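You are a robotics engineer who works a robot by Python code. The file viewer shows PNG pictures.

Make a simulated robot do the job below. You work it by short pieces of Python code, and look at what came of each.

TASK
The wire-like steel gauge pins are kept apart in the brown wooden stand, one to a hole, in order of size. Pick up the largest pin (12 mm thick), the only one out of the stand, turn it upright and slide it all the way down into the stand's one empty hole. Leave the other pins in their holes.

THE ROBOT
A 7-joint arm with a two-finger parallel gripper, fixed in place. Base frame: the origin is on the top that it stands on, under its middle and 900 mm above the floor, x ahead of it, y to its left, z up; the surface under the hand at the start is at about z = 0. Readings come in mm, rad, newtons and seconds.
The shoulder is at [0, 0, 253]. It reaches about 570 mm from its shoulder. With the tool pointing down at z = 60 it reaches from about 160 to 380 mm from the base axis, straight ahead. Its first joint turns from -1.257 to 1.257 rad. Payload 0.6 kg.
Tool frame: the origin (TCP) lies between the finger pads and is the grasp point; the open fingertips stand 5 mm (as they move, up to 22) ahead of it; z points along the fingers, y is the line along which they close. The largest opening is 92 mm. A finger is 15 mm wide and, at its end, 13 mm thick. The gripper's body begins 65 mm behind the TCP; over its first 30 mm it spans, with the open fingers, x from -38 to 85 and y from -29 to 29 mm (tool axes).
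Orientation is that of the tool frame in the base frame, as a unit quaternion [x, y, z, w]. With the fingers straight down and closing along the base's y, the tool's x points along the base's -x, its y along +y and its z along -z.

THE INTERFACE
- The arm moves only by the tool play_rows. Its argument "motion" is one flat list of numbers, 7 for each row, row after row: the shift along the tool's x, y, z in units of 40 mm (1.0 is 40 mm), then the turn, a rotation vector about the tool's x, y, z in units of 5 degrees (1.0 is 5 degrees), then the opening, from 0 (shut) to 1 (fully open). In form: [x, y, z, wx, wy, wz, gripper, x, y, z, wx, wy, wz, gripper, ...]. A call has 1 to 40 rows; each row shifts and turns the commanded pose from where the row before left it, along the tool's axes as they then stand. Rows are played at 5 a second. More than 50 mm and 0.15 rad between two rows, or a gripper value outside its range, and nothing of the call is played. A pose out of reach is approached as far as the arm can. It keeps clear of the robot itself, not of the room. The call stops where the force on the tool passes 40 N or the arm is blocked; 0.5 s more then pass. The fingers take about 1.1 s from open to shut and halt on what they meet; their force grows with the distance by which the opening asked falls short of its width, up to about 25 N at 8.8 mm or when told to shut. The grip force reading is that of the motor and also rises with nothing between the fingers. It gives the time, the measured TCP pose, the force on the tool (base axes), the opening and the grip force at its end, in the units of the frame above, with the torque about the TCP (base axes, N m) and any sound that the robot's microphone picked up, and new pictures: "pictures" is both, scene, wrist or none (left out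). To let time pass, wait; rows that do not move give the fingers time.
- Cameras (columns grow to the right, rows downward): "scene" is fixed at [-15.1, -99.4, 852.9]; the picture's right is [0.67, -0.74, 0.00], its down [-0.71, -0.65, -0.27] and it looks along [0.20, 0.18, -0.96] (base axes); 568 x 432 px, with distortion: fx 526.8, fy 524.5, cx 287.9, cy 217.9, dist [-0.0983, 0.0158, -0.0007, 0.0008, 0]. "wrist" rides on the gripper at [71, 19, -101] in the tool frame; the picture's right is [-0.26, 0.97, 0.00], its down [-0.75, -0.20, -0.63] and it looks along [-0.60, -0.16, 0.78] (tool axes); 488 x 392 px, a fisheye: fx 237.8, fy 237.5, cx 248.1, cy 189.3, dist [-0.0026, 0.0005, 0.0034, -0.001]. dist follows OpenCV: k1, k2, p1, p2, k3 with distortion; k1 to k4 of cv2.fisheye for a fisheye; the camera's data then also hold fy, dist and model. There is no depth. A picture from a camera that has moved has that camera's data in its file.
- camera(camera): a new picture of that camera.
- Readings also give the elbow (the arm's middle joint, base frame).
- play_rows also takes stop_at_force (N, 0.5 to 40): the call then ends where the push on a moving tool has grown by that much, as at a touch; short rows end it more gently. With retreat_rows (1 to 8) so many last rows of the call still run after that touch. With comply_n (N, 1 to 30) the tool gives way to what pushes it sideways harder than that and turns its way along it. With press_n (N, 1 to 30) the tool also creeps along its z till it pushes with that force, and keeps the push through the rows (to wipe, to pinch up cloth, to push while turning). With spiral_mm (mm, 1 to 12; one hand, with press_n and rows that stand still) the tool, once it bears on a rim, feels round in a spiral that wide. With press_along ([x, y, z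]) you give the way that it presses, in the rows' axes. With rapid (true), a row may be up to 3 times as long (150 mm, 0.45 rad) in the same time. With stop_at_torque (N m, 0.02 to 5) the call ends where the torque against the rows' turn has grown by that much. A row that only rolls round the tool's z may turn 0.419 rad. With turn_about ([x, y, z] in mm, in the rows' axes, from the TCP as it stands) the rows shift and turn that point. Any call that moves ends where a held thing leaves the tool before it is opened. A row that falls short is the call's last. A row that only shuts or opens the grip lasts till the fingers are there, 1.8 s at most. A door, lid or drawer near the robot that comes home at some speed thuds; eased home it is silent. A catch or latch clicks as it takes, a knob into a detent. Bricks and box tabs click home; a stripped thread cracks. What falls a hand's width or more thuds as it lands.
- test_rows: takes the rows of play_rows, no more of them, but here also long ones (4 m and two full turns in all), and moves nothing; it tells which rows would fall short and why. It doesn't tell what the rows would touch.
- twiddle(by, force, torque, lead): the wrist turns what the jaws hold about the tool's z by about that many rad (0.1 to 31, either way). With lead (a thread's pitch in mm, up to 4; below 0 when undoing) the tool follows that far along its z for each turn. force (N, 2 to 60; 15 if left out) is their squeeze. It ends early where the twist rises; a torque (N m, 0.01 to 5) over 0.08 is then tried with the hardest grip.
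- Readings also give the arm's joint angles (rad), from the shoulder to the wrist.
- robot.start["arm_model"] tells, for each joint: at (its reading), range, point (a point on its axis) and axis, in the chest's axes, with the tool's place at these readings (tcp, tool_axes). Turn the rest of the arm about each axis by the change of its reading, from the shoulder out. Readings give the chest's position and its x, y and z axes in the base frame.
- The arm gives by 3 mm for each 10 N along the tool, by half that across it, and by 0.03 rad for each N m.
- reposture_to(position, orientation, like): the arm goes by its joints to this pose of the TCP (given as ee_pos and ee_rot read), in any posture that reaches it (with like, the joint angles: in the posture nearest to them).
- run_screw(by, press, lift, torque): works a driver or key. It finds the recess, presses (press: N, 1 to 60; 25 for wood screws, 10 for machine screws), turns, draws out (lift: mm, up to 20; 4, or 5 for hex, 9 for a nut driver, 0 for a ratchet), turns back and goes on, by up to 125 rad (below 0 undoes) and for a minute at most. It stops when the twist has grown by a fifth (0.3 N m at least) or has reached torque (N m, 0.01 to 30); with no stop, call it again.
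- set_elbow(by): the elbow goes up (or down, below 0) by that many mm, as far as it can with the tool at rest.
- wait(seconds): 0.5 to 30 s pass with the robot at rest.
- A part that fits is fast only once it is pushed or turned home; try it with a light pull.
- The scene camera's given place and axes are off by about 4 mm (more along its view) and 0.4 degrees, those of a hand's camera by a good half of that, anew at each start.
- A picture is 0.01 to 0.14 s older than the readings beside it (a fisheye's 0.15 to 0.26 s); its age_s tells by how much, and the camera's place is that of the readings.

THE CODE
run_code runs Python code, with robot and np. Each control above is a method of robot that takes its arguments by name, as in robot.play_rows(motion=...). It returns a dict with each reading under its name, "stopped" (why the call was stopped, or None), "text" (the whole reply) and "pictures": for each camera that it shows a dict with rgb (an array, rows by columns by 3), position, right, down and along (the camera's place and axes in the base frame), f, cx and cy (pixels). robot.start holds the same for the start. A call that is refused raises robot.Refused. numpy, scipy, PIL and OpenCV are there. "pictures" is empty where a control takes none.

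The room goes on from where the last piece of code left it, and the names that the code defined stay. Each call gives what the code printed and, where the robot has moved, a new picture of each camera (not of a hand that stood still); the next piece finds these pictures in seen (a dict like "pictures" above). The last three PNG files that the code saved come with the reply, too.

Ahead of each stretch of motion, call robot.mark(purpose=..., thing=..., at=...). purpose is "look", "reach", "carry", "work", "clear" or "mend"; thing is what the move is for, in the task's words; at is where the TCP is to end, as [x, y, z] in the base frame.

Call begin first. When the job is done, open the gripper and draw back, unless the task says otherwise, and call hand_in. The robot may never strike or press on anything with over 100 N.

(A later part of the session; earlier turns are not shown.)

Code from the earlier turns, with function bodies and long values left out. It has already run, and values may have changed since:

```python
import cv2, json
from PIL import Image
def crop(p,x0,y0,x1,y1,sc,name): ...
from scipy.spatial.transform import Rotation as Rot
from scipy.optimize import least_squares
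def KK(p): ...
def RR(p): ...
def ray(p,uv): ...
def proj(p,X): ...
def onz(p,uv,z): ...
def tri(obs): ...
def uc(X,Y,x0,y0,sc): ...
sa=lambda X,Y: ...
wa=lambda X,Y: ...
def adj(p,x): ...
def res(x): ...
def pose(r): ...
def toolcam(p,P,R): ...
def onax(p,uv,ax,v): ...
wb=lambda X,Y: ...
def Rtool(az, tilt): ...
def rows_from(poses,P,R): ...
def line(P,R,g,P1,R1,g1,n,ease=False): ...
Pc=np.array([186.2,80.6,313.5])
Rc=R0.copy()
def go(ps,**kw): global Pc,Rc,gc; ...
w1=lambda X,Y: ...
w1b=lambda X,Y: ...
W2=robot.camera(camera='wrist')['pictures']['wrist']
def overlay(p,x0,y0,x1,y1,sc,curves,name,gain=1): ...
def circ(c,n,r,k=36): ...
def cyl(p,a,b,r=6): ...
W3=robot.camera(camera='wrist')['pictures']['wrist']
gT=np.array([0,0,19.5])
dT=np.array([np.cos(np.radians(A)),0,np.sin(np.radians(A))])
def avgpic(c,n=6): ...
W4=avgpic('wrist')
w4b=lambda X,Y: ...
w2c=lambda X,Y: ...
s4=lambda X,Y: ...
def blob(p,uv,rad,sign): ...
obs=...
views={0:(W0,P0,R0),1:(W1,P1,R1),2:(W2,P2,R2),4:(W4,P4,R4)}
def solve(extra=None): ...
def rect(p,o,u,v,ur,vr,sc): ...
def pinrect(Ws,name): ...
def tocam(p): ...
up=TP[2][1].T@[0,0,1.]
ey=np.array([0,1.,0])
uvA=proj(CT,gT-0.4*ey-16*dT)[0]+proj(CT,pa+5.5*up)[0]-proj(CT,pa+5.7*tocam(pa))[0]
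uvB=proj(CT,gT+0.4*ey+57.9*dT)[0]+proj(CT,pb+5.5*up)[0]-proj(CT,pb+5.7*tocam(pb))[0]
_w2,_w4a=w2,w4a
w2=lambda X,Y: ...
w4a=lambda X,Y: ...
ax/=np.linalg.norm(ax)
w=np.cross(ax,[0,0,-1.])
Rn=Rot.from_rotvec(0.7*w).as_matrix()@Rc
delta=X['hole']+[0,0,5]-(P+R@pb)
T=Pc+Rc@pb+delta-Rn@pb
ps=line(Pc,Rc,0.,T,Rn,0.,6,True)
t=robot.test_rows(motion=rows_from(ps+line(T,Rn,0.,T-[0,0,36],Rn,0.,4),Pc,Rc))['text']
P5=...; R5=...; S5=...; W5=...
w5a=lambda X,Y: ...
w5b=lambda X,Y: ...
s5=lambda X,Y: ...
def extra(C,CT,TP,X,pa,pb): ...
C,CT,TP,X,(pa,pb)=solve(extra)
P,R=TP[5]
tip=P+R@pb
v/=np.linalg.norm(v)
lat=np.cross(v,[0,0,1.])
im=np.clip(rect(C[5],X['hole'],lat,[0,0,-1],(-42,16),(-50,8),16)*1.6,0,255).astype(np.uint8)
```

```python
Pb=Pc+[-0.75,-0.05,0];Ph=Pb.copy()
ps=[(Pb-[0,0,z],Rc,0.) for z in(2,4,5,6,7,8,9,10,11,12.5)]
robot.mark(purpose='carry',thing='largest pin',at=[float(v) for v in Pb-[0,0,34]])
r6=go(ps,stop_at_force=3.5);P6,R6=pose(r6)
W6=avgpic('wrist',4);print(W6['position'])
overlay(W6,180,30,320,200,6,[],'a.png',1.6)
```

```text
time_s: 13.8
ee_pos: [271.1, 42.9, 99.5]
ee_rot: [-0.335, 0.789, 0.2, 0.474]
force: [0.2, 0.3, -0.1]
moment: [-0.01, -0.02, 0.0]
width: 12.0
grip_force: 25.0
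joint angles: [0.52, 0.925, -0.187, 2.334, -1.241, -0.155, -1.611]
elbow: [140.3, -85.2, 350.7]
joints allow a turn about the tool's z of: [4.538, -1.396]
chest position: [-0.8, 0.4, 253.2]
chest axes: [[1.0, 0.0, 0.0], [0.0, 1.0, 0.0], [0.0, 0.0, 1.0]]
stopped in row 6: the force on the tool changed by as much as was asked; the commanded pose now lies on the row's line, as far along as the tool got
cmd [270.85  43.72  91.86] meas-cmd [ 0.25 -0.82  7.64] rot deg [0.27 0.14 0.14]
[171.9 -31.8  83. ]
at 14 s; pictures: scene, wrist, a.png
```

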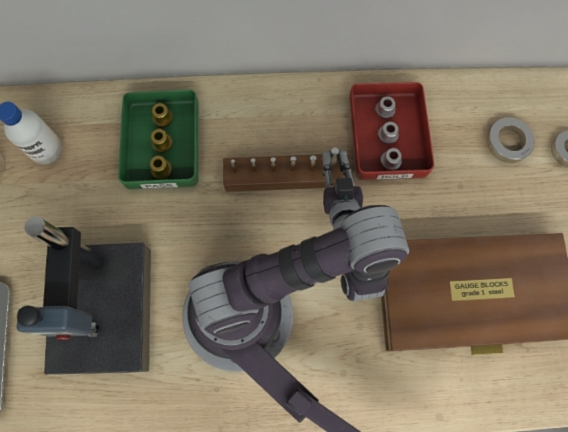

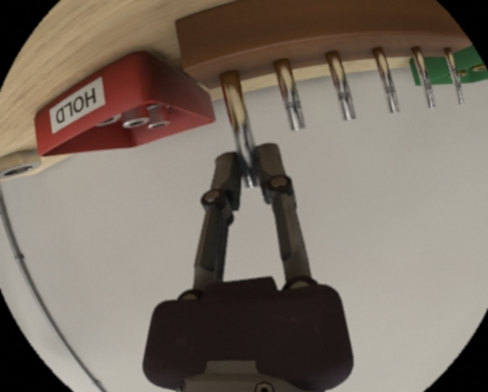

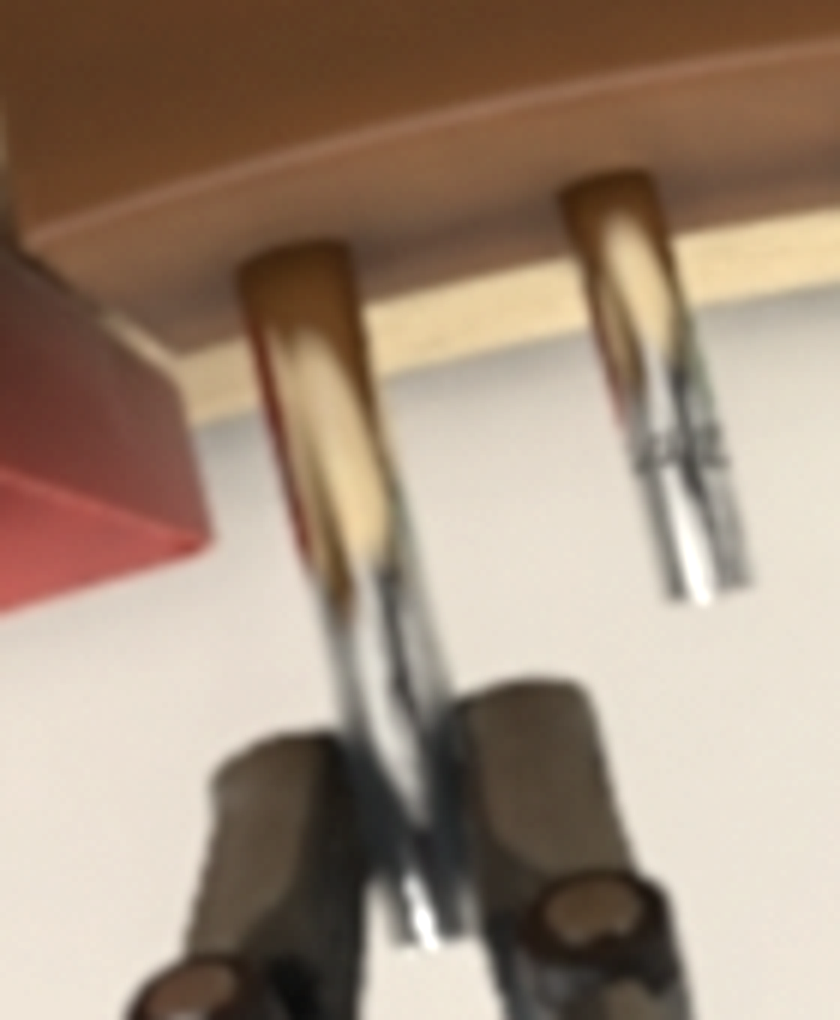

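```python
from scipy.ndimage import map_coordinates, gaussian_filter
def samp(p,uv):
    g=p['rgb'].astype(float)
    return np.stack([map_coordinates(g[...,c],[uv[:,1],uv[:,0]],order=1,mode='nearest') for c in range(3)],1)
rowd=X['t1']-X['hole'];rowd[2]=0;rowd/=np.linalg.norm(rowd);dep=np.cross(rowd,[0,0,1.]);print(rowd,dep)
def patch(k,Cv):
    v=X[k]-Cv['position'];v[2]=0;v/=np.linalg.norm(v);l=np.cross(v,[0,0,1.])
    U,V=np.meshgrid(np.arange(-7,7.1,.4),np.arange(-18,4,.4));return X[k]-3*v+U.reshape(-1,1)*l+V.reshape(-1,1)*[0,0,1.]
def track(k,Ca,Cb):
    Q=patch(k,Ca);ia=samp(Ca,proj(Ca,Q));ub=proj(Cb,Q)
    o=least_squares(lambda x:(samp(Cb,ub+x[:2])*x[2]-ia).ravel(),[0.1,0.1,1],diff_step=None)
    return o.x[:2]
C6=dict(C[5]);C6['rgb']=W6['rgb'];C6['position']=C[5]['position']+(W6['position']-W5['position'])
views[6]=(W6,P6,R6);w6=lambda X,Y:uc(X,Y,180,30,6)
for k in('t5','t4','t3','t2','t1'):
    dd=track(k,C[5],C6);print(k,dd);obs[k][6]=np.array(obs[k][5])+proj(C6,X[k])[0]-proj(C[5],X[k])[0]+dd
obs['cn'][6]=w6(24,247)
# dense alignment on the stand
U,V=np.meshgrid(np.r_[np.arange(-22,150,.7)],np.arange(-4,4,.4))
edge=X['cn']+(U.reshape(-1,1)+19)*rowd+V.reshape(-1,1)*[0,0,1.]
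base=np.vstack([patch(k,C[5])[::1]*[1,1,.4]+[0,0,-.4*58+30] for k in('t5','t4','t3','t2','t1')])
Q=np.vstack([edge,base]+[patch(k,C[5]) for k in('t5','t4','t3','t2','t1')]);ia=samp(C[5],proj(C[5],Q))
def align(Cg):
    def rf(x):
        c=adj(Cg,x[:6]);return np.r_[(samp(c,proj(c,Q))*x[6]-ia).ravel()/10,x[3:6]/.3]
    o=least_squares(rf,[0,0,0,0,0,0,1.]);return adj(Cg,o.x[:6]),o.x
C6a,xx=align(C6);print(xx,C6a['position']-C[5]['position'])
def intool(Cv,Xw): return CT['position']+RR(CT)@(RR(Cv).T@(Xw-Cv['position']))
def inbase(Cv,Xt): return Cv['position']+RR(Cv)@(RR(CT).T@(Xt-CT['position']))
print('tip-hole',inbase(C6a,pb)-X['hole'],'before',inbase(C[5],pb)-X['hole'])
ims=[]
for Cv in(C[5],C6a):
    im=np.clip(rect(Cv,X['hole'],lat,[0,0,-1],(-42,14),(-14,8),20)*2.2,0,255).astype(np.uint8)
    for y in(-6,0,6): im[::6,int(round((y+42)*20))]=(0,255,0)
    im[14*20,::6]=(0,255,0);ims.append(im)
Image.fromarray(np.vstack(ims)).save('b.png')
pinrect([(W4,1.5),(W5,1.5),(W6,1.5)],'a.png')
S6=avgpic('scene');print(blob(S6,s5(928,149),5,1));overlay(S6,220,130,360,210,8,[],'c.png',1.3)
```

```text
[-0.71  0.71  0.  ] [ 0.71  0.71 -0.  ]
t5 [0.23 3.57]
t4 [0.48 3.32]
t3 [0.34 2.91]
t2 [-0.75 -2.34]
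t1 [-0.49 -1.73]
[-0.1   0.08 -2.04  0.38  0.52 -0.02  1.02] [-1.3  -0.62 -7.14]
tip-hole [-0.93 -0.14 -0.47] before [0.79 0.19 7.07]
[334.77 150.45]
at 14 s; pictures: b.png, a.png, c.png
```

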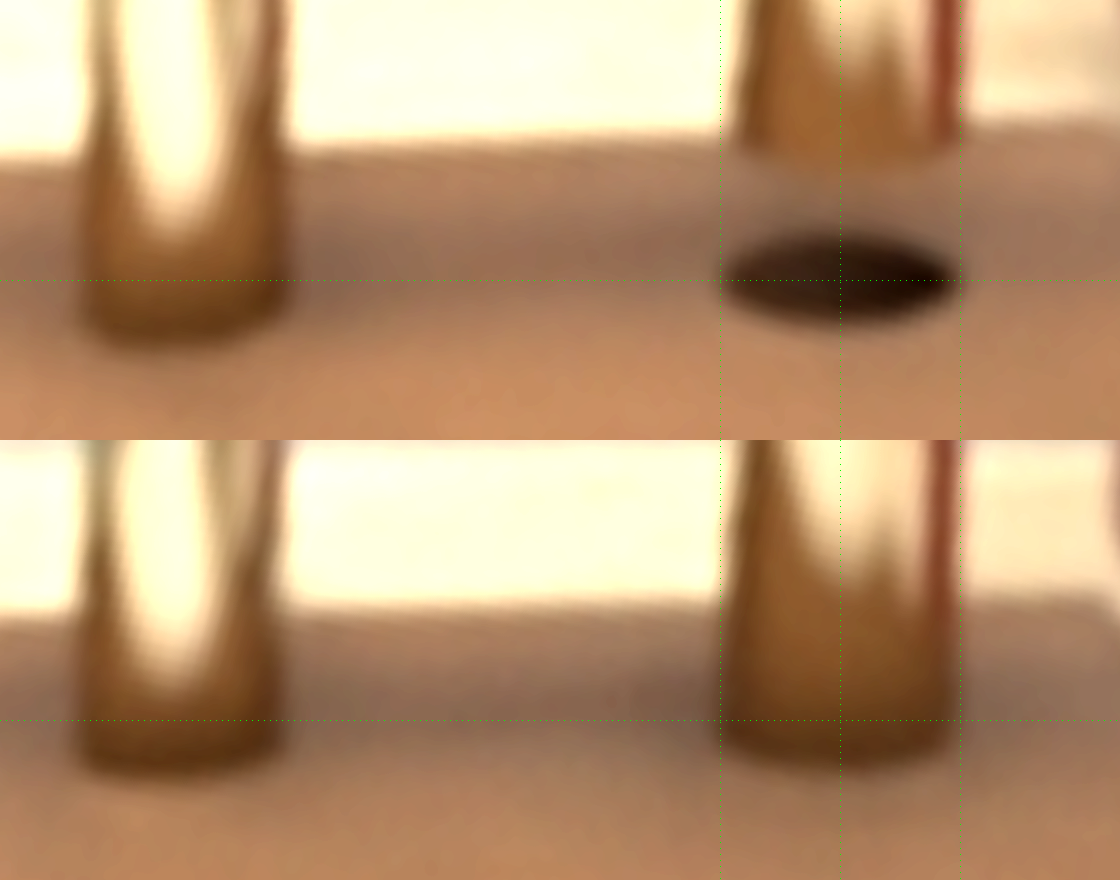

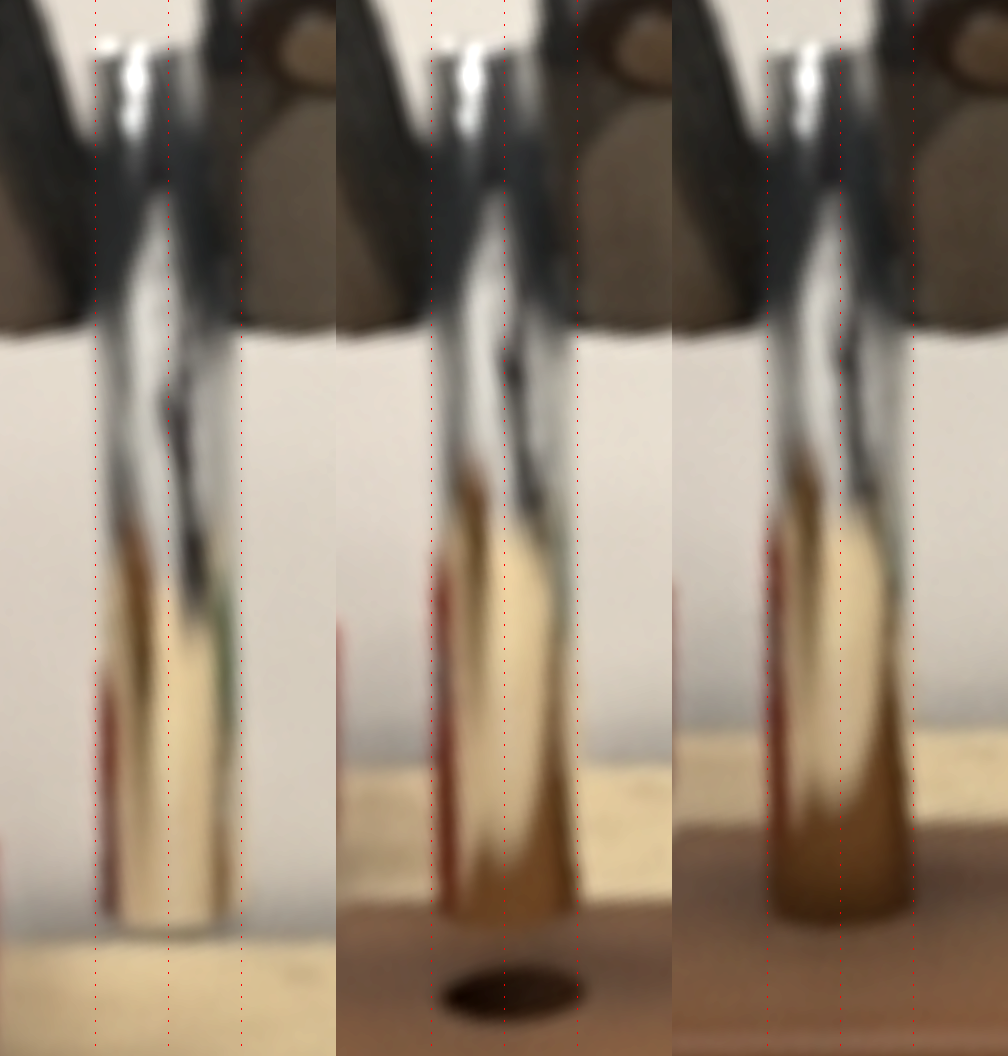

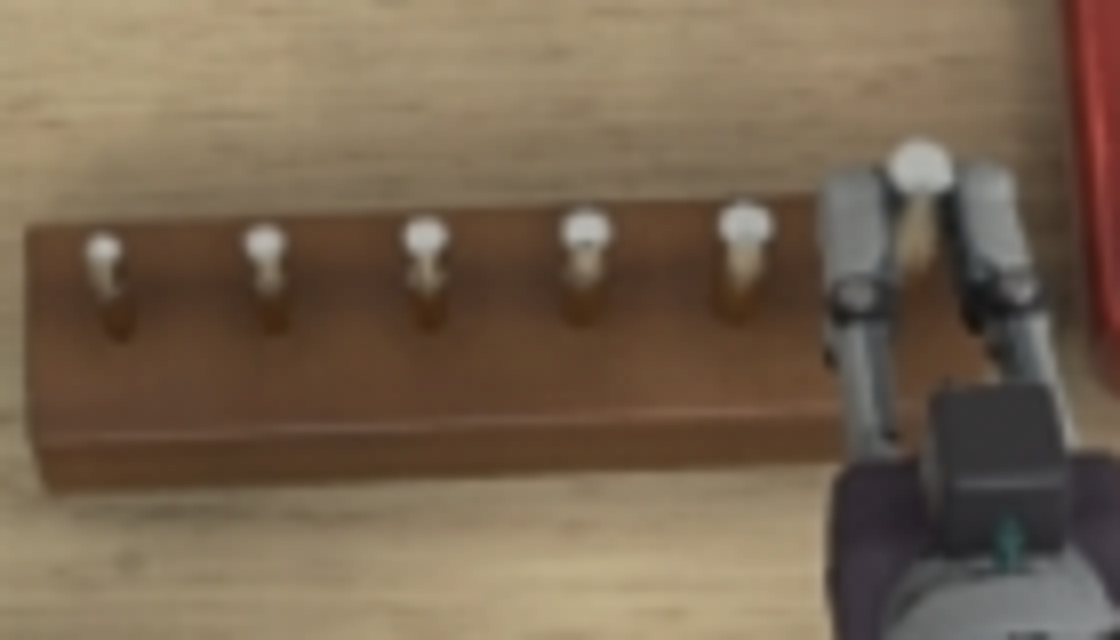

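```python
Pc=Ph-[0,0,6.0]
dn=[float(v) for v in Rc.T@[0,0,-1.]]
ps=[(Pc+np.array([0.75,0.1,0])*t,Rc,0.) for t in(.25,.5,.75,1,1,1)]
robot.mark(purpose='work',thing='largest pin',at=[float(v) for v in Ph-[0,0,34]])
r7=go(ps,press_n=3,press_along=dn);P7,R7=pose(r7)
W7=avgpic('wrist',4);print(W7['position'])
overlay(W7,180,30,320,200,6,[],'a.png',1.6)
```

```text
time_s: 15.2
ee_pos: [271.1, 42.8, 99.4]
ee_rot: [-0.335, 0.789, 0.2, 0.474]
force: [0.6, -0.5, 3.9]
mean force: [0.14, 0.08, 1.7]
moment: [0.05, -0.02, 0.03]
width: 12.0
grip_force: 24.8
joint angles: [0.522, 0.927, -0.188, 2.334, -1.243, -0.155, -1.613]
elbow: [137.6, -84.9, 347.1]
joints allow a turn about the tool's z of: [4.538, -1.396]
chest position: [-0.8, 0.4, 253.2]
chest axes: [[1.0, 0.0, 0.0], [0.0, 1.0, 0.0], [0.0, 0.0, 1.0]]
cmd [271.6   43.82  98.36] meas-cmd [-0.5  -1.02  1.04] rot deg [0.27 0.14 0.14]
[171.8 -31.8  82.8]
at 15 s; pictures: scene, wrist, a.png
```

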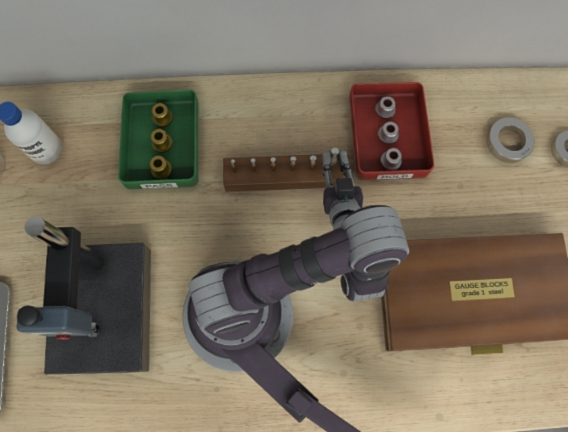

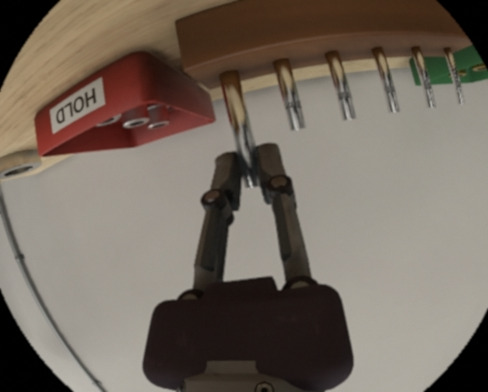

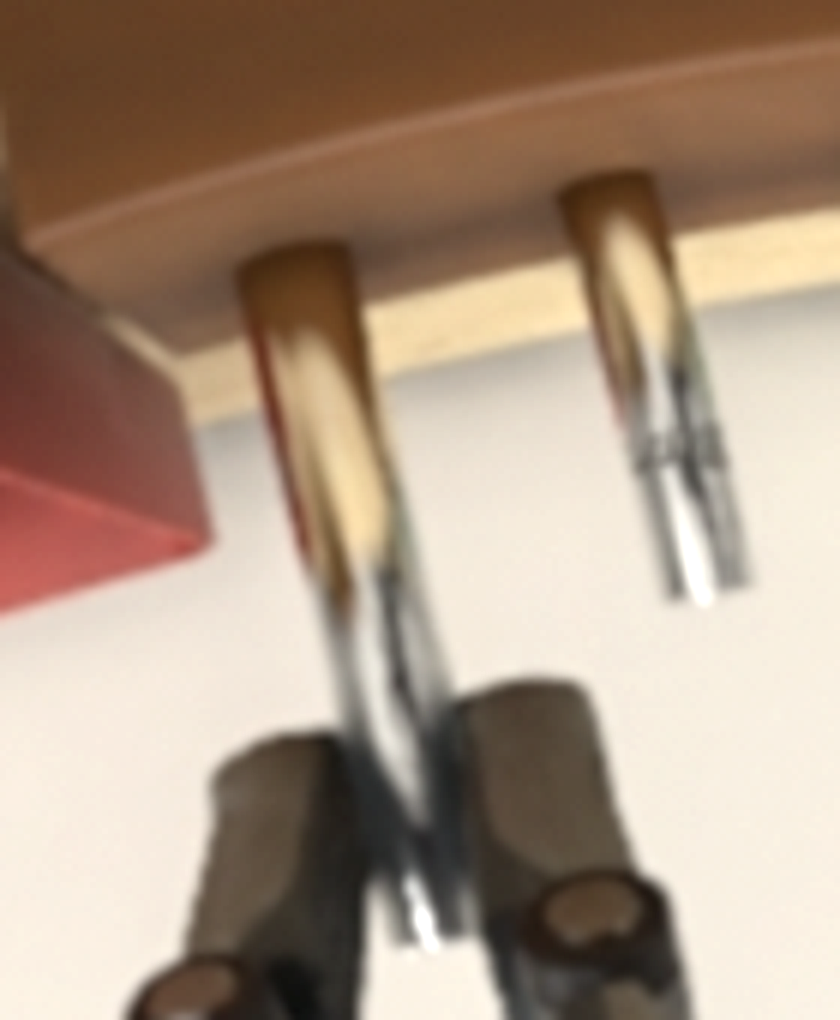

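```python
rr=robot.camera(camera='wrist');print({k:v for k,v in rr.items() if k not in('pictures',)})
rw=robot.wait(seconds=0.5);print(rw['text'])
C7=dict(C6a);C7['rgb']=W7['rgb'];C7a,xx=align(C7);print(xx,'tip-hole',inbase(C7a,pb)-X['hole'])
for Cv in(C[5],C6a,C7a):
    ax=inbase(Cv,pb)-inbase(Cv,pa);print(np.degrees(ax[:2]/70))
S7=avgpic('scene')
for S,z in((S5,110.41),(S6,103.2),(S7,103.2)):print(onz(C['S'],blob(S,s5(928,149),5,1),z))
for k in('t3','t4','t5'):print(onz(C['S'],blob(S7,obs[k]['S'],4,1),X[k][2])-X[k])
```

```text
{'stopped': None, 'text': 'taken', 'taken': ''}
time_s: 15.8
ee_pos: [271.1, 42.8, 99.4]
ee_rot: [-0.335, 0.789, 0.2, 0.474]
force: [-1.0, -0.3, 3.6]
mean force: [0.17, -0.23, 4.07]
moment: [0.03, -0.05, 0.0]
width: 12.0
grip_force: 25.1
joint angles: [0.522, 0.927, -0.187, 2.332, -1.243, -0.155, -1.613]
elbow: [137.6, -84.9, 347.1]
chest position: [-0.8, 0.4, 253.2]
chest axes: [[1.0, 0.0, 0.0], [0.0, 1.0, 0.0], [0.0, 0.0, 1.0]]
[-0.41 -0.06  0.5  -0.08  0.15 -0.13  0.97] tip-hole [-1.27 -0.51 -0.38]
[-0.17  0.37]
[-0.69  0.75]
[-0.84  0.68]
[283.43  54.78 110.41]
[282.43  54.9  103.2 ]
[282.51  55.01 103.2 ]
[-0.3  -0.11 -0.  ]
[-0.13 -0.05  0.  ]
[-0.68 -0.03 -0.  ]
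at 16 s; pictures: scene, wrist
```

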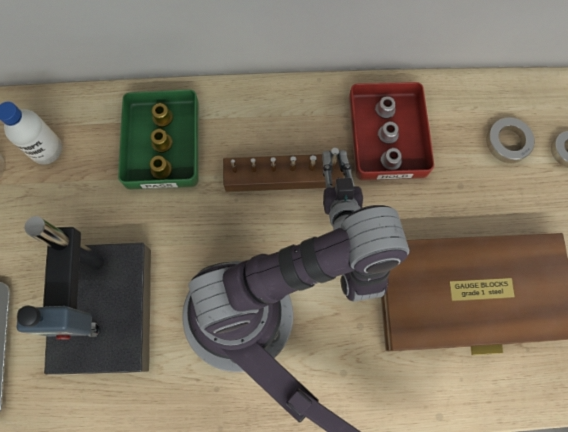

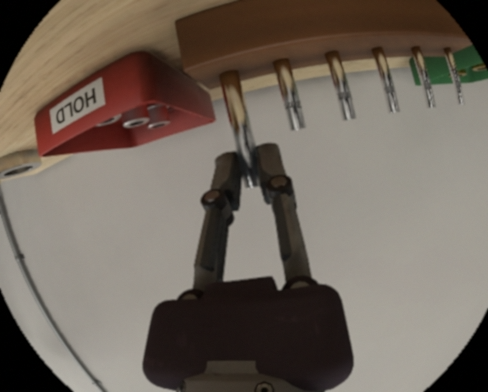

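```python
robot.mark(purpose='work',thing='largest pin',at=[float(v) for v in Ph-[0,0,34]])
r8=go([(Pc,Rc,0.)]*3,press_n=7,press_along=dn,spiral_mm=2.5);P8,R8=pose(r8)
W8=avgpic('wrist',4);print(W8['position'])
overlay(W8,180,30,340,210,6,[],'a.png',1.6)
pinrect([(W5,1.5),(W7,1.5),(W8,1.5)],'b.png')
```

```text
time_s: 35.6
ee_pos: [272.9, 42.3, 71.2]
ee_rot: [-0.341, 0.785, 0.205, 0.475]
force: [0.2, -0.5, 1.9]
mean force: [-0.03, 0.29, 5.06]
moment: [0.03, -0.01, -0.01]
width: 12.0
grip_force: 25.4
joint angles: [0.553, 1.098, -0.148, 2.218, -1.237, -0.176, -1.672]
elbow: [150.1, -94.2, 318.2]
joints allow a turn about the tool's z of: [4.712, -1.222]
the tool went since the first touch: [1.6, -1.1, -29.1]
chest position: [-0.8, 0.4, 253.2]
chest axes: [[1.0, 0.0, 0.0], [0.0, 1.0, 0.0], [0.0, 0.0, 1.0]]
stopped in row 3: it sank and bears again, or is held from two sides; the commanded pose is now the measured one
cmd [271.6   43.82  98.36] meas-cmd [  1.3   -1.52 -27.16] rot deg [ 0.52 -0.11  1.09]
[173.2 -33.4  53. ]
at 36 s; pictures: scene, wrist, a.png, b.png
```

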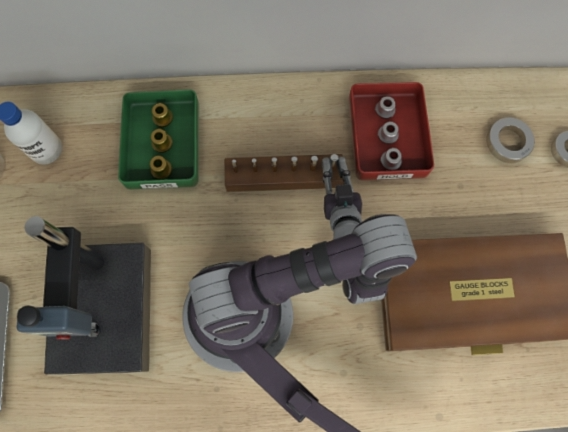

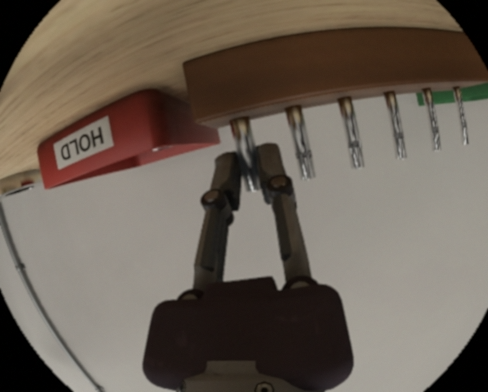

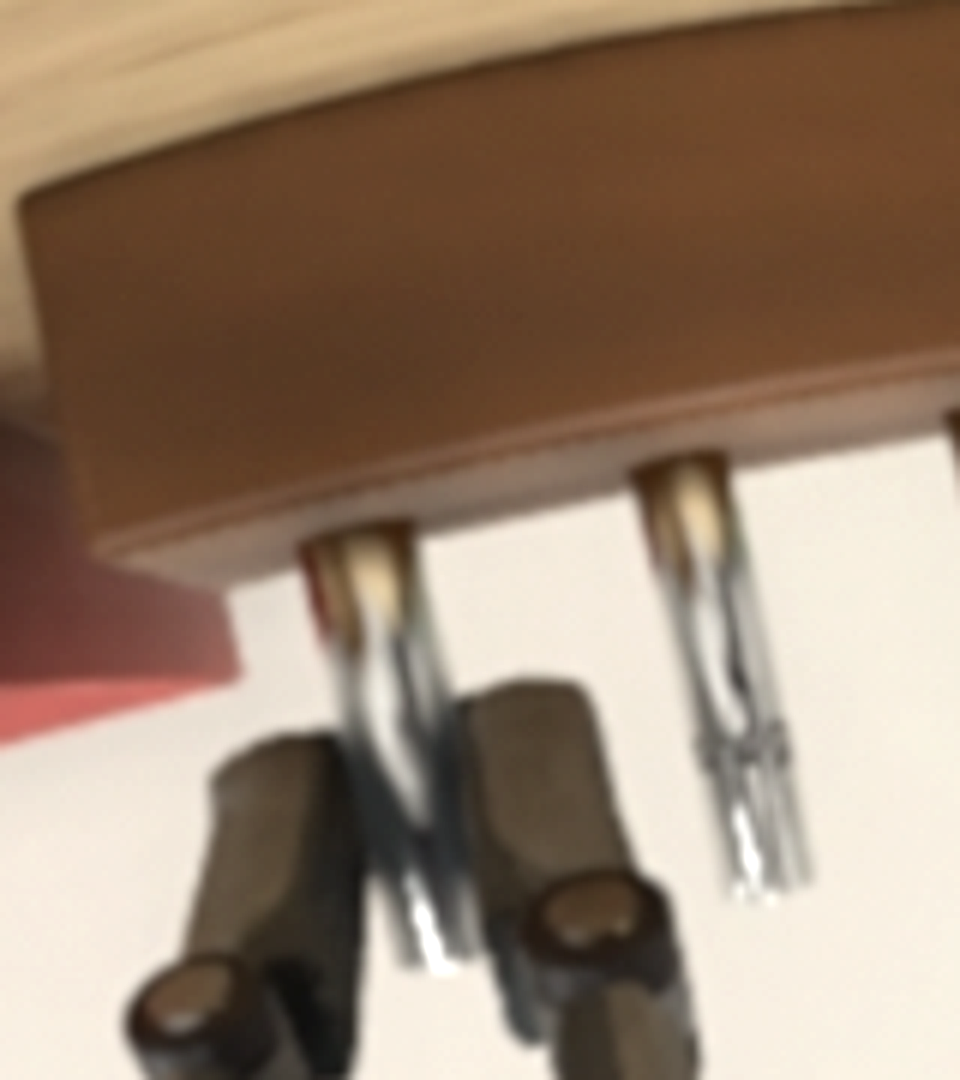

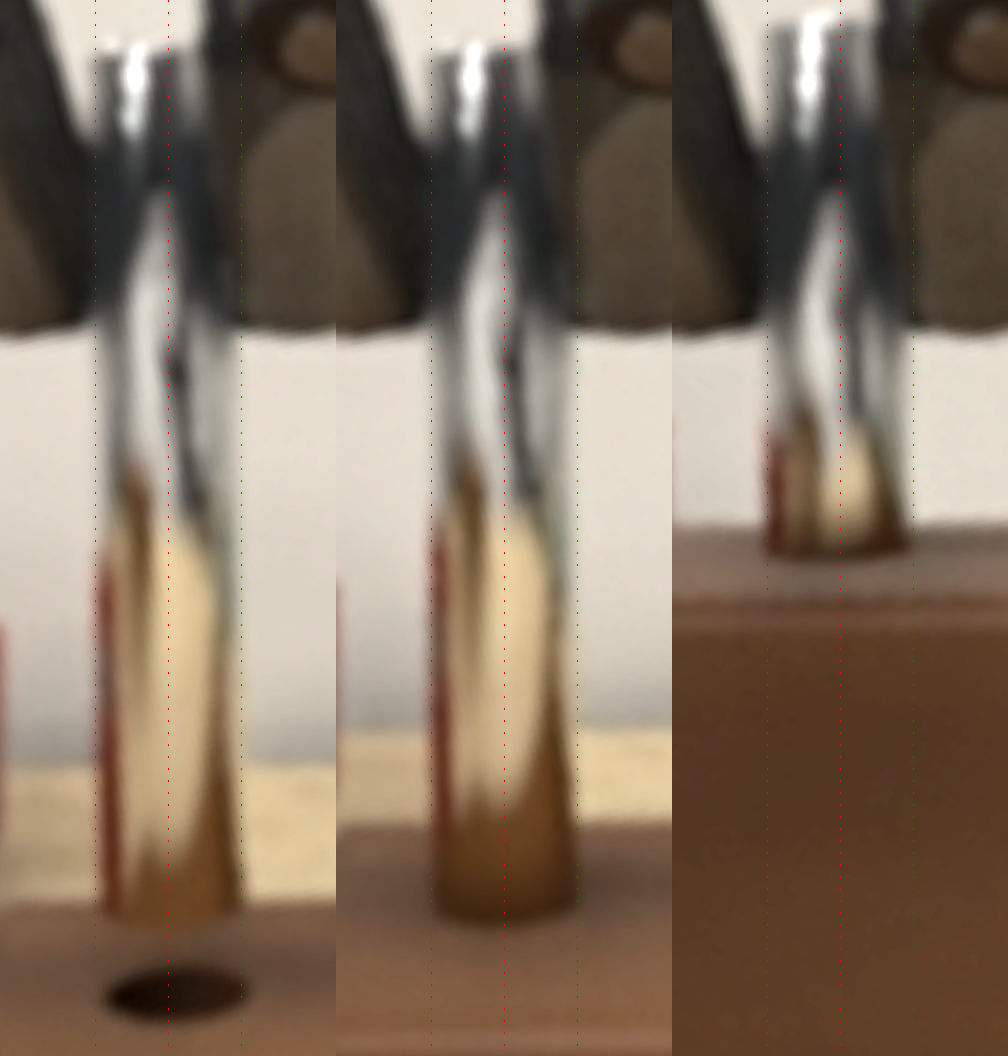

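```python
C8=dict(W8);C8['position']=W8['position']+R8@(CT['position']-np.array([71.5,19.8,-101.7]))
hz=[]
for uv,k in((w6(437,968),'hole'),(w6(770,893),'t5'),((358,167),'t4')):
    o_,d_=ray(C8,uv);D=np.linalg.norm((X[k]+[1.5,-1.3,0]-o_)[:2])-5;hz.append(o_[2]+d_[2]*D/np.linalg.norm(d_[:2]))
print('tops',hz)
Pc,Rc=P8.copy(),R8.copy()
g=0.21
ps0=[(Pc,Rc,g)]
back=-Rc[:,2]
Re=Rtool(46,52)
wv=Rot.from_matrix(Rc.T@Re).as_rotvec()
ps=[]
for bk,u,gg,f in[(4,0,g,0),(13,2,g,0),(23,10,g,.1),(29,27,g,.3),(31,48,.35,.55),(31,67,.6,.78),(31,80,.85,.93),(31,85,1.,1.)]:
    ps.append((Pc+back*bk+[0,0,u],Rc@Rot.from_rotvec(wv*f).as_matrix(),gg))
t=robot.test_rows(motion=rows_from(ps0+ps,Pc,Rc))['text'];print(t)
if abs(hz[0]-hz[1])<1.2 and 'every row' in t:
    robot.mark(purpose='clear',thing='largest pin',at=[float(v) for v in ps[-1][0]])
    r9=go(ps0)
    if r9['width']>17 and not r9['stopped']:
        r10=go(ps)
        W10=avgpic('wrist',4);S10=avgpic('scene')
        overlay(S10,210,120,370,210,7,[],'c.png',1.3)
```

```text
tops [np.float64(77.07716524299784), np.float64(76.7359728249827), np.float64(76.33771583750664)]
every row is in reach
time_s: 36.3
ee_pos: [272.8, 42.3, 71.1]
ee_rot: [-0.34, 0.786, 0.203, 0.474]
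force: [0.3, 0.3, 0.1]
mean force: [0.01, 0.02, 0.28]
moment: [-0.05, -0.01, 0.0]
width: 19.3
grip_force: 0.2
joint angles: [0.553, 1.098, -0.148, 2.218, -1.237, -0.176, -1.672]
elbow: [150.1, -94.2, 318.2]
joints allow a turn about the tool's z of: [4.712, -1.222]
chest position: [-0.8, 0.4, 253.2]
chest axes: [[1.0, 0.0, 0.0], [0.0, 1.0, 0.0], [0.0, 0.0, 1.0]]
cmd [272.9  42.3  71.2] meas-cmd [-0.1  0.  -0.1] rot deg [-0.19  0.09 -0.21]
time_s: 38.5
ee_pos: [254.5, 22.1, 170.3]
ee_rot: [-0.351, 0.827, 0.172, 0.403]
force: [-0.5, -0.3, 0.3]
moment: [0.0, -0.02, 0.05]
width: 92.0
grip_force: 0.0
joint angles: [0.527, 0.302, -0.208, 2.405, -1.0, 0.215, -1.176]
elbow: [63.1, -41.9, 427.9]
joints allow a turn about the tool's z of: [4.189, -1.745]
chest position: [-0.8, 0.4, 253.2]
chest axes: [[1.0, 0.0, 0.0], [0.0, 1.0, 0.0], [0.0, 0.0, 1.0]]
cmd [254.12  22.28 170.61] meas-cmd [ 0.38 -0.18 -0.31] rot deg [0.06 0.07 0.04]
at 38 s; pictures: scene, wrist, c.png
```

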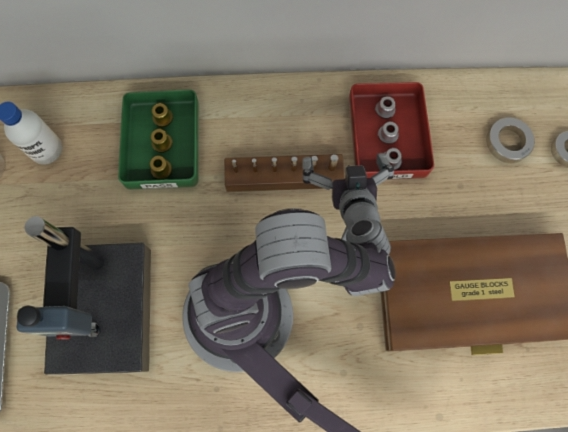

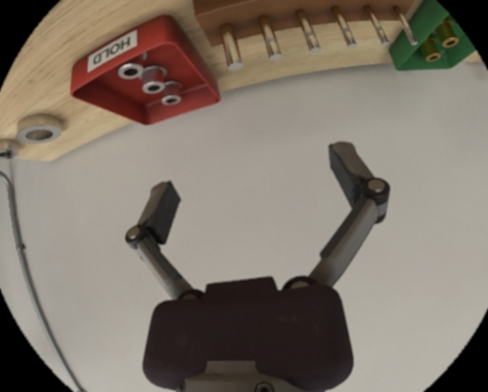

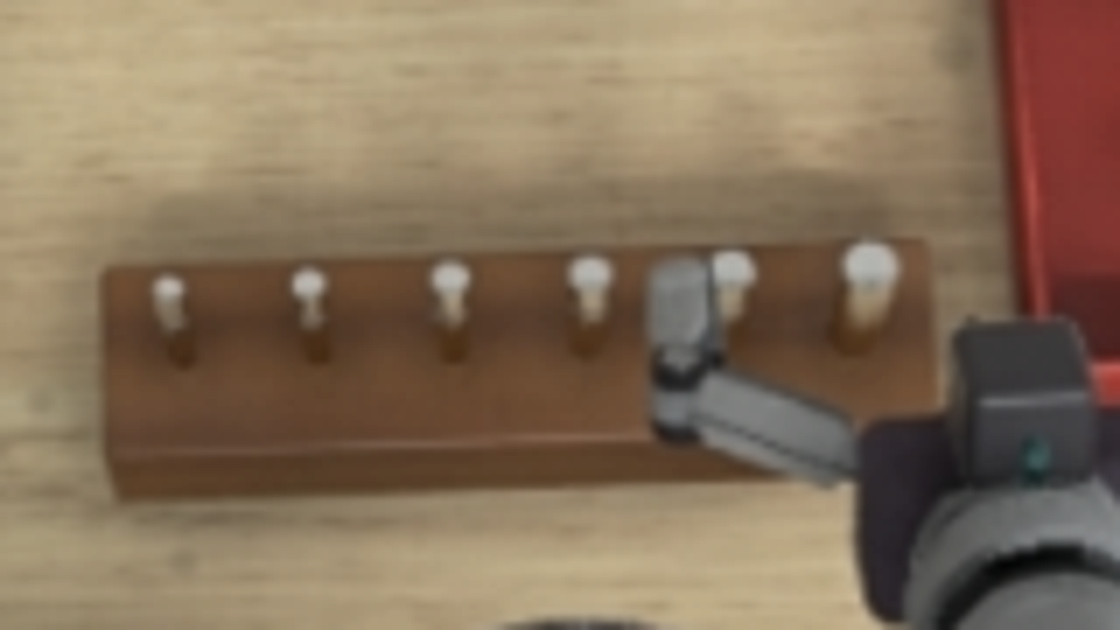

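Request:
hand_in()

```text
Handed in.
```

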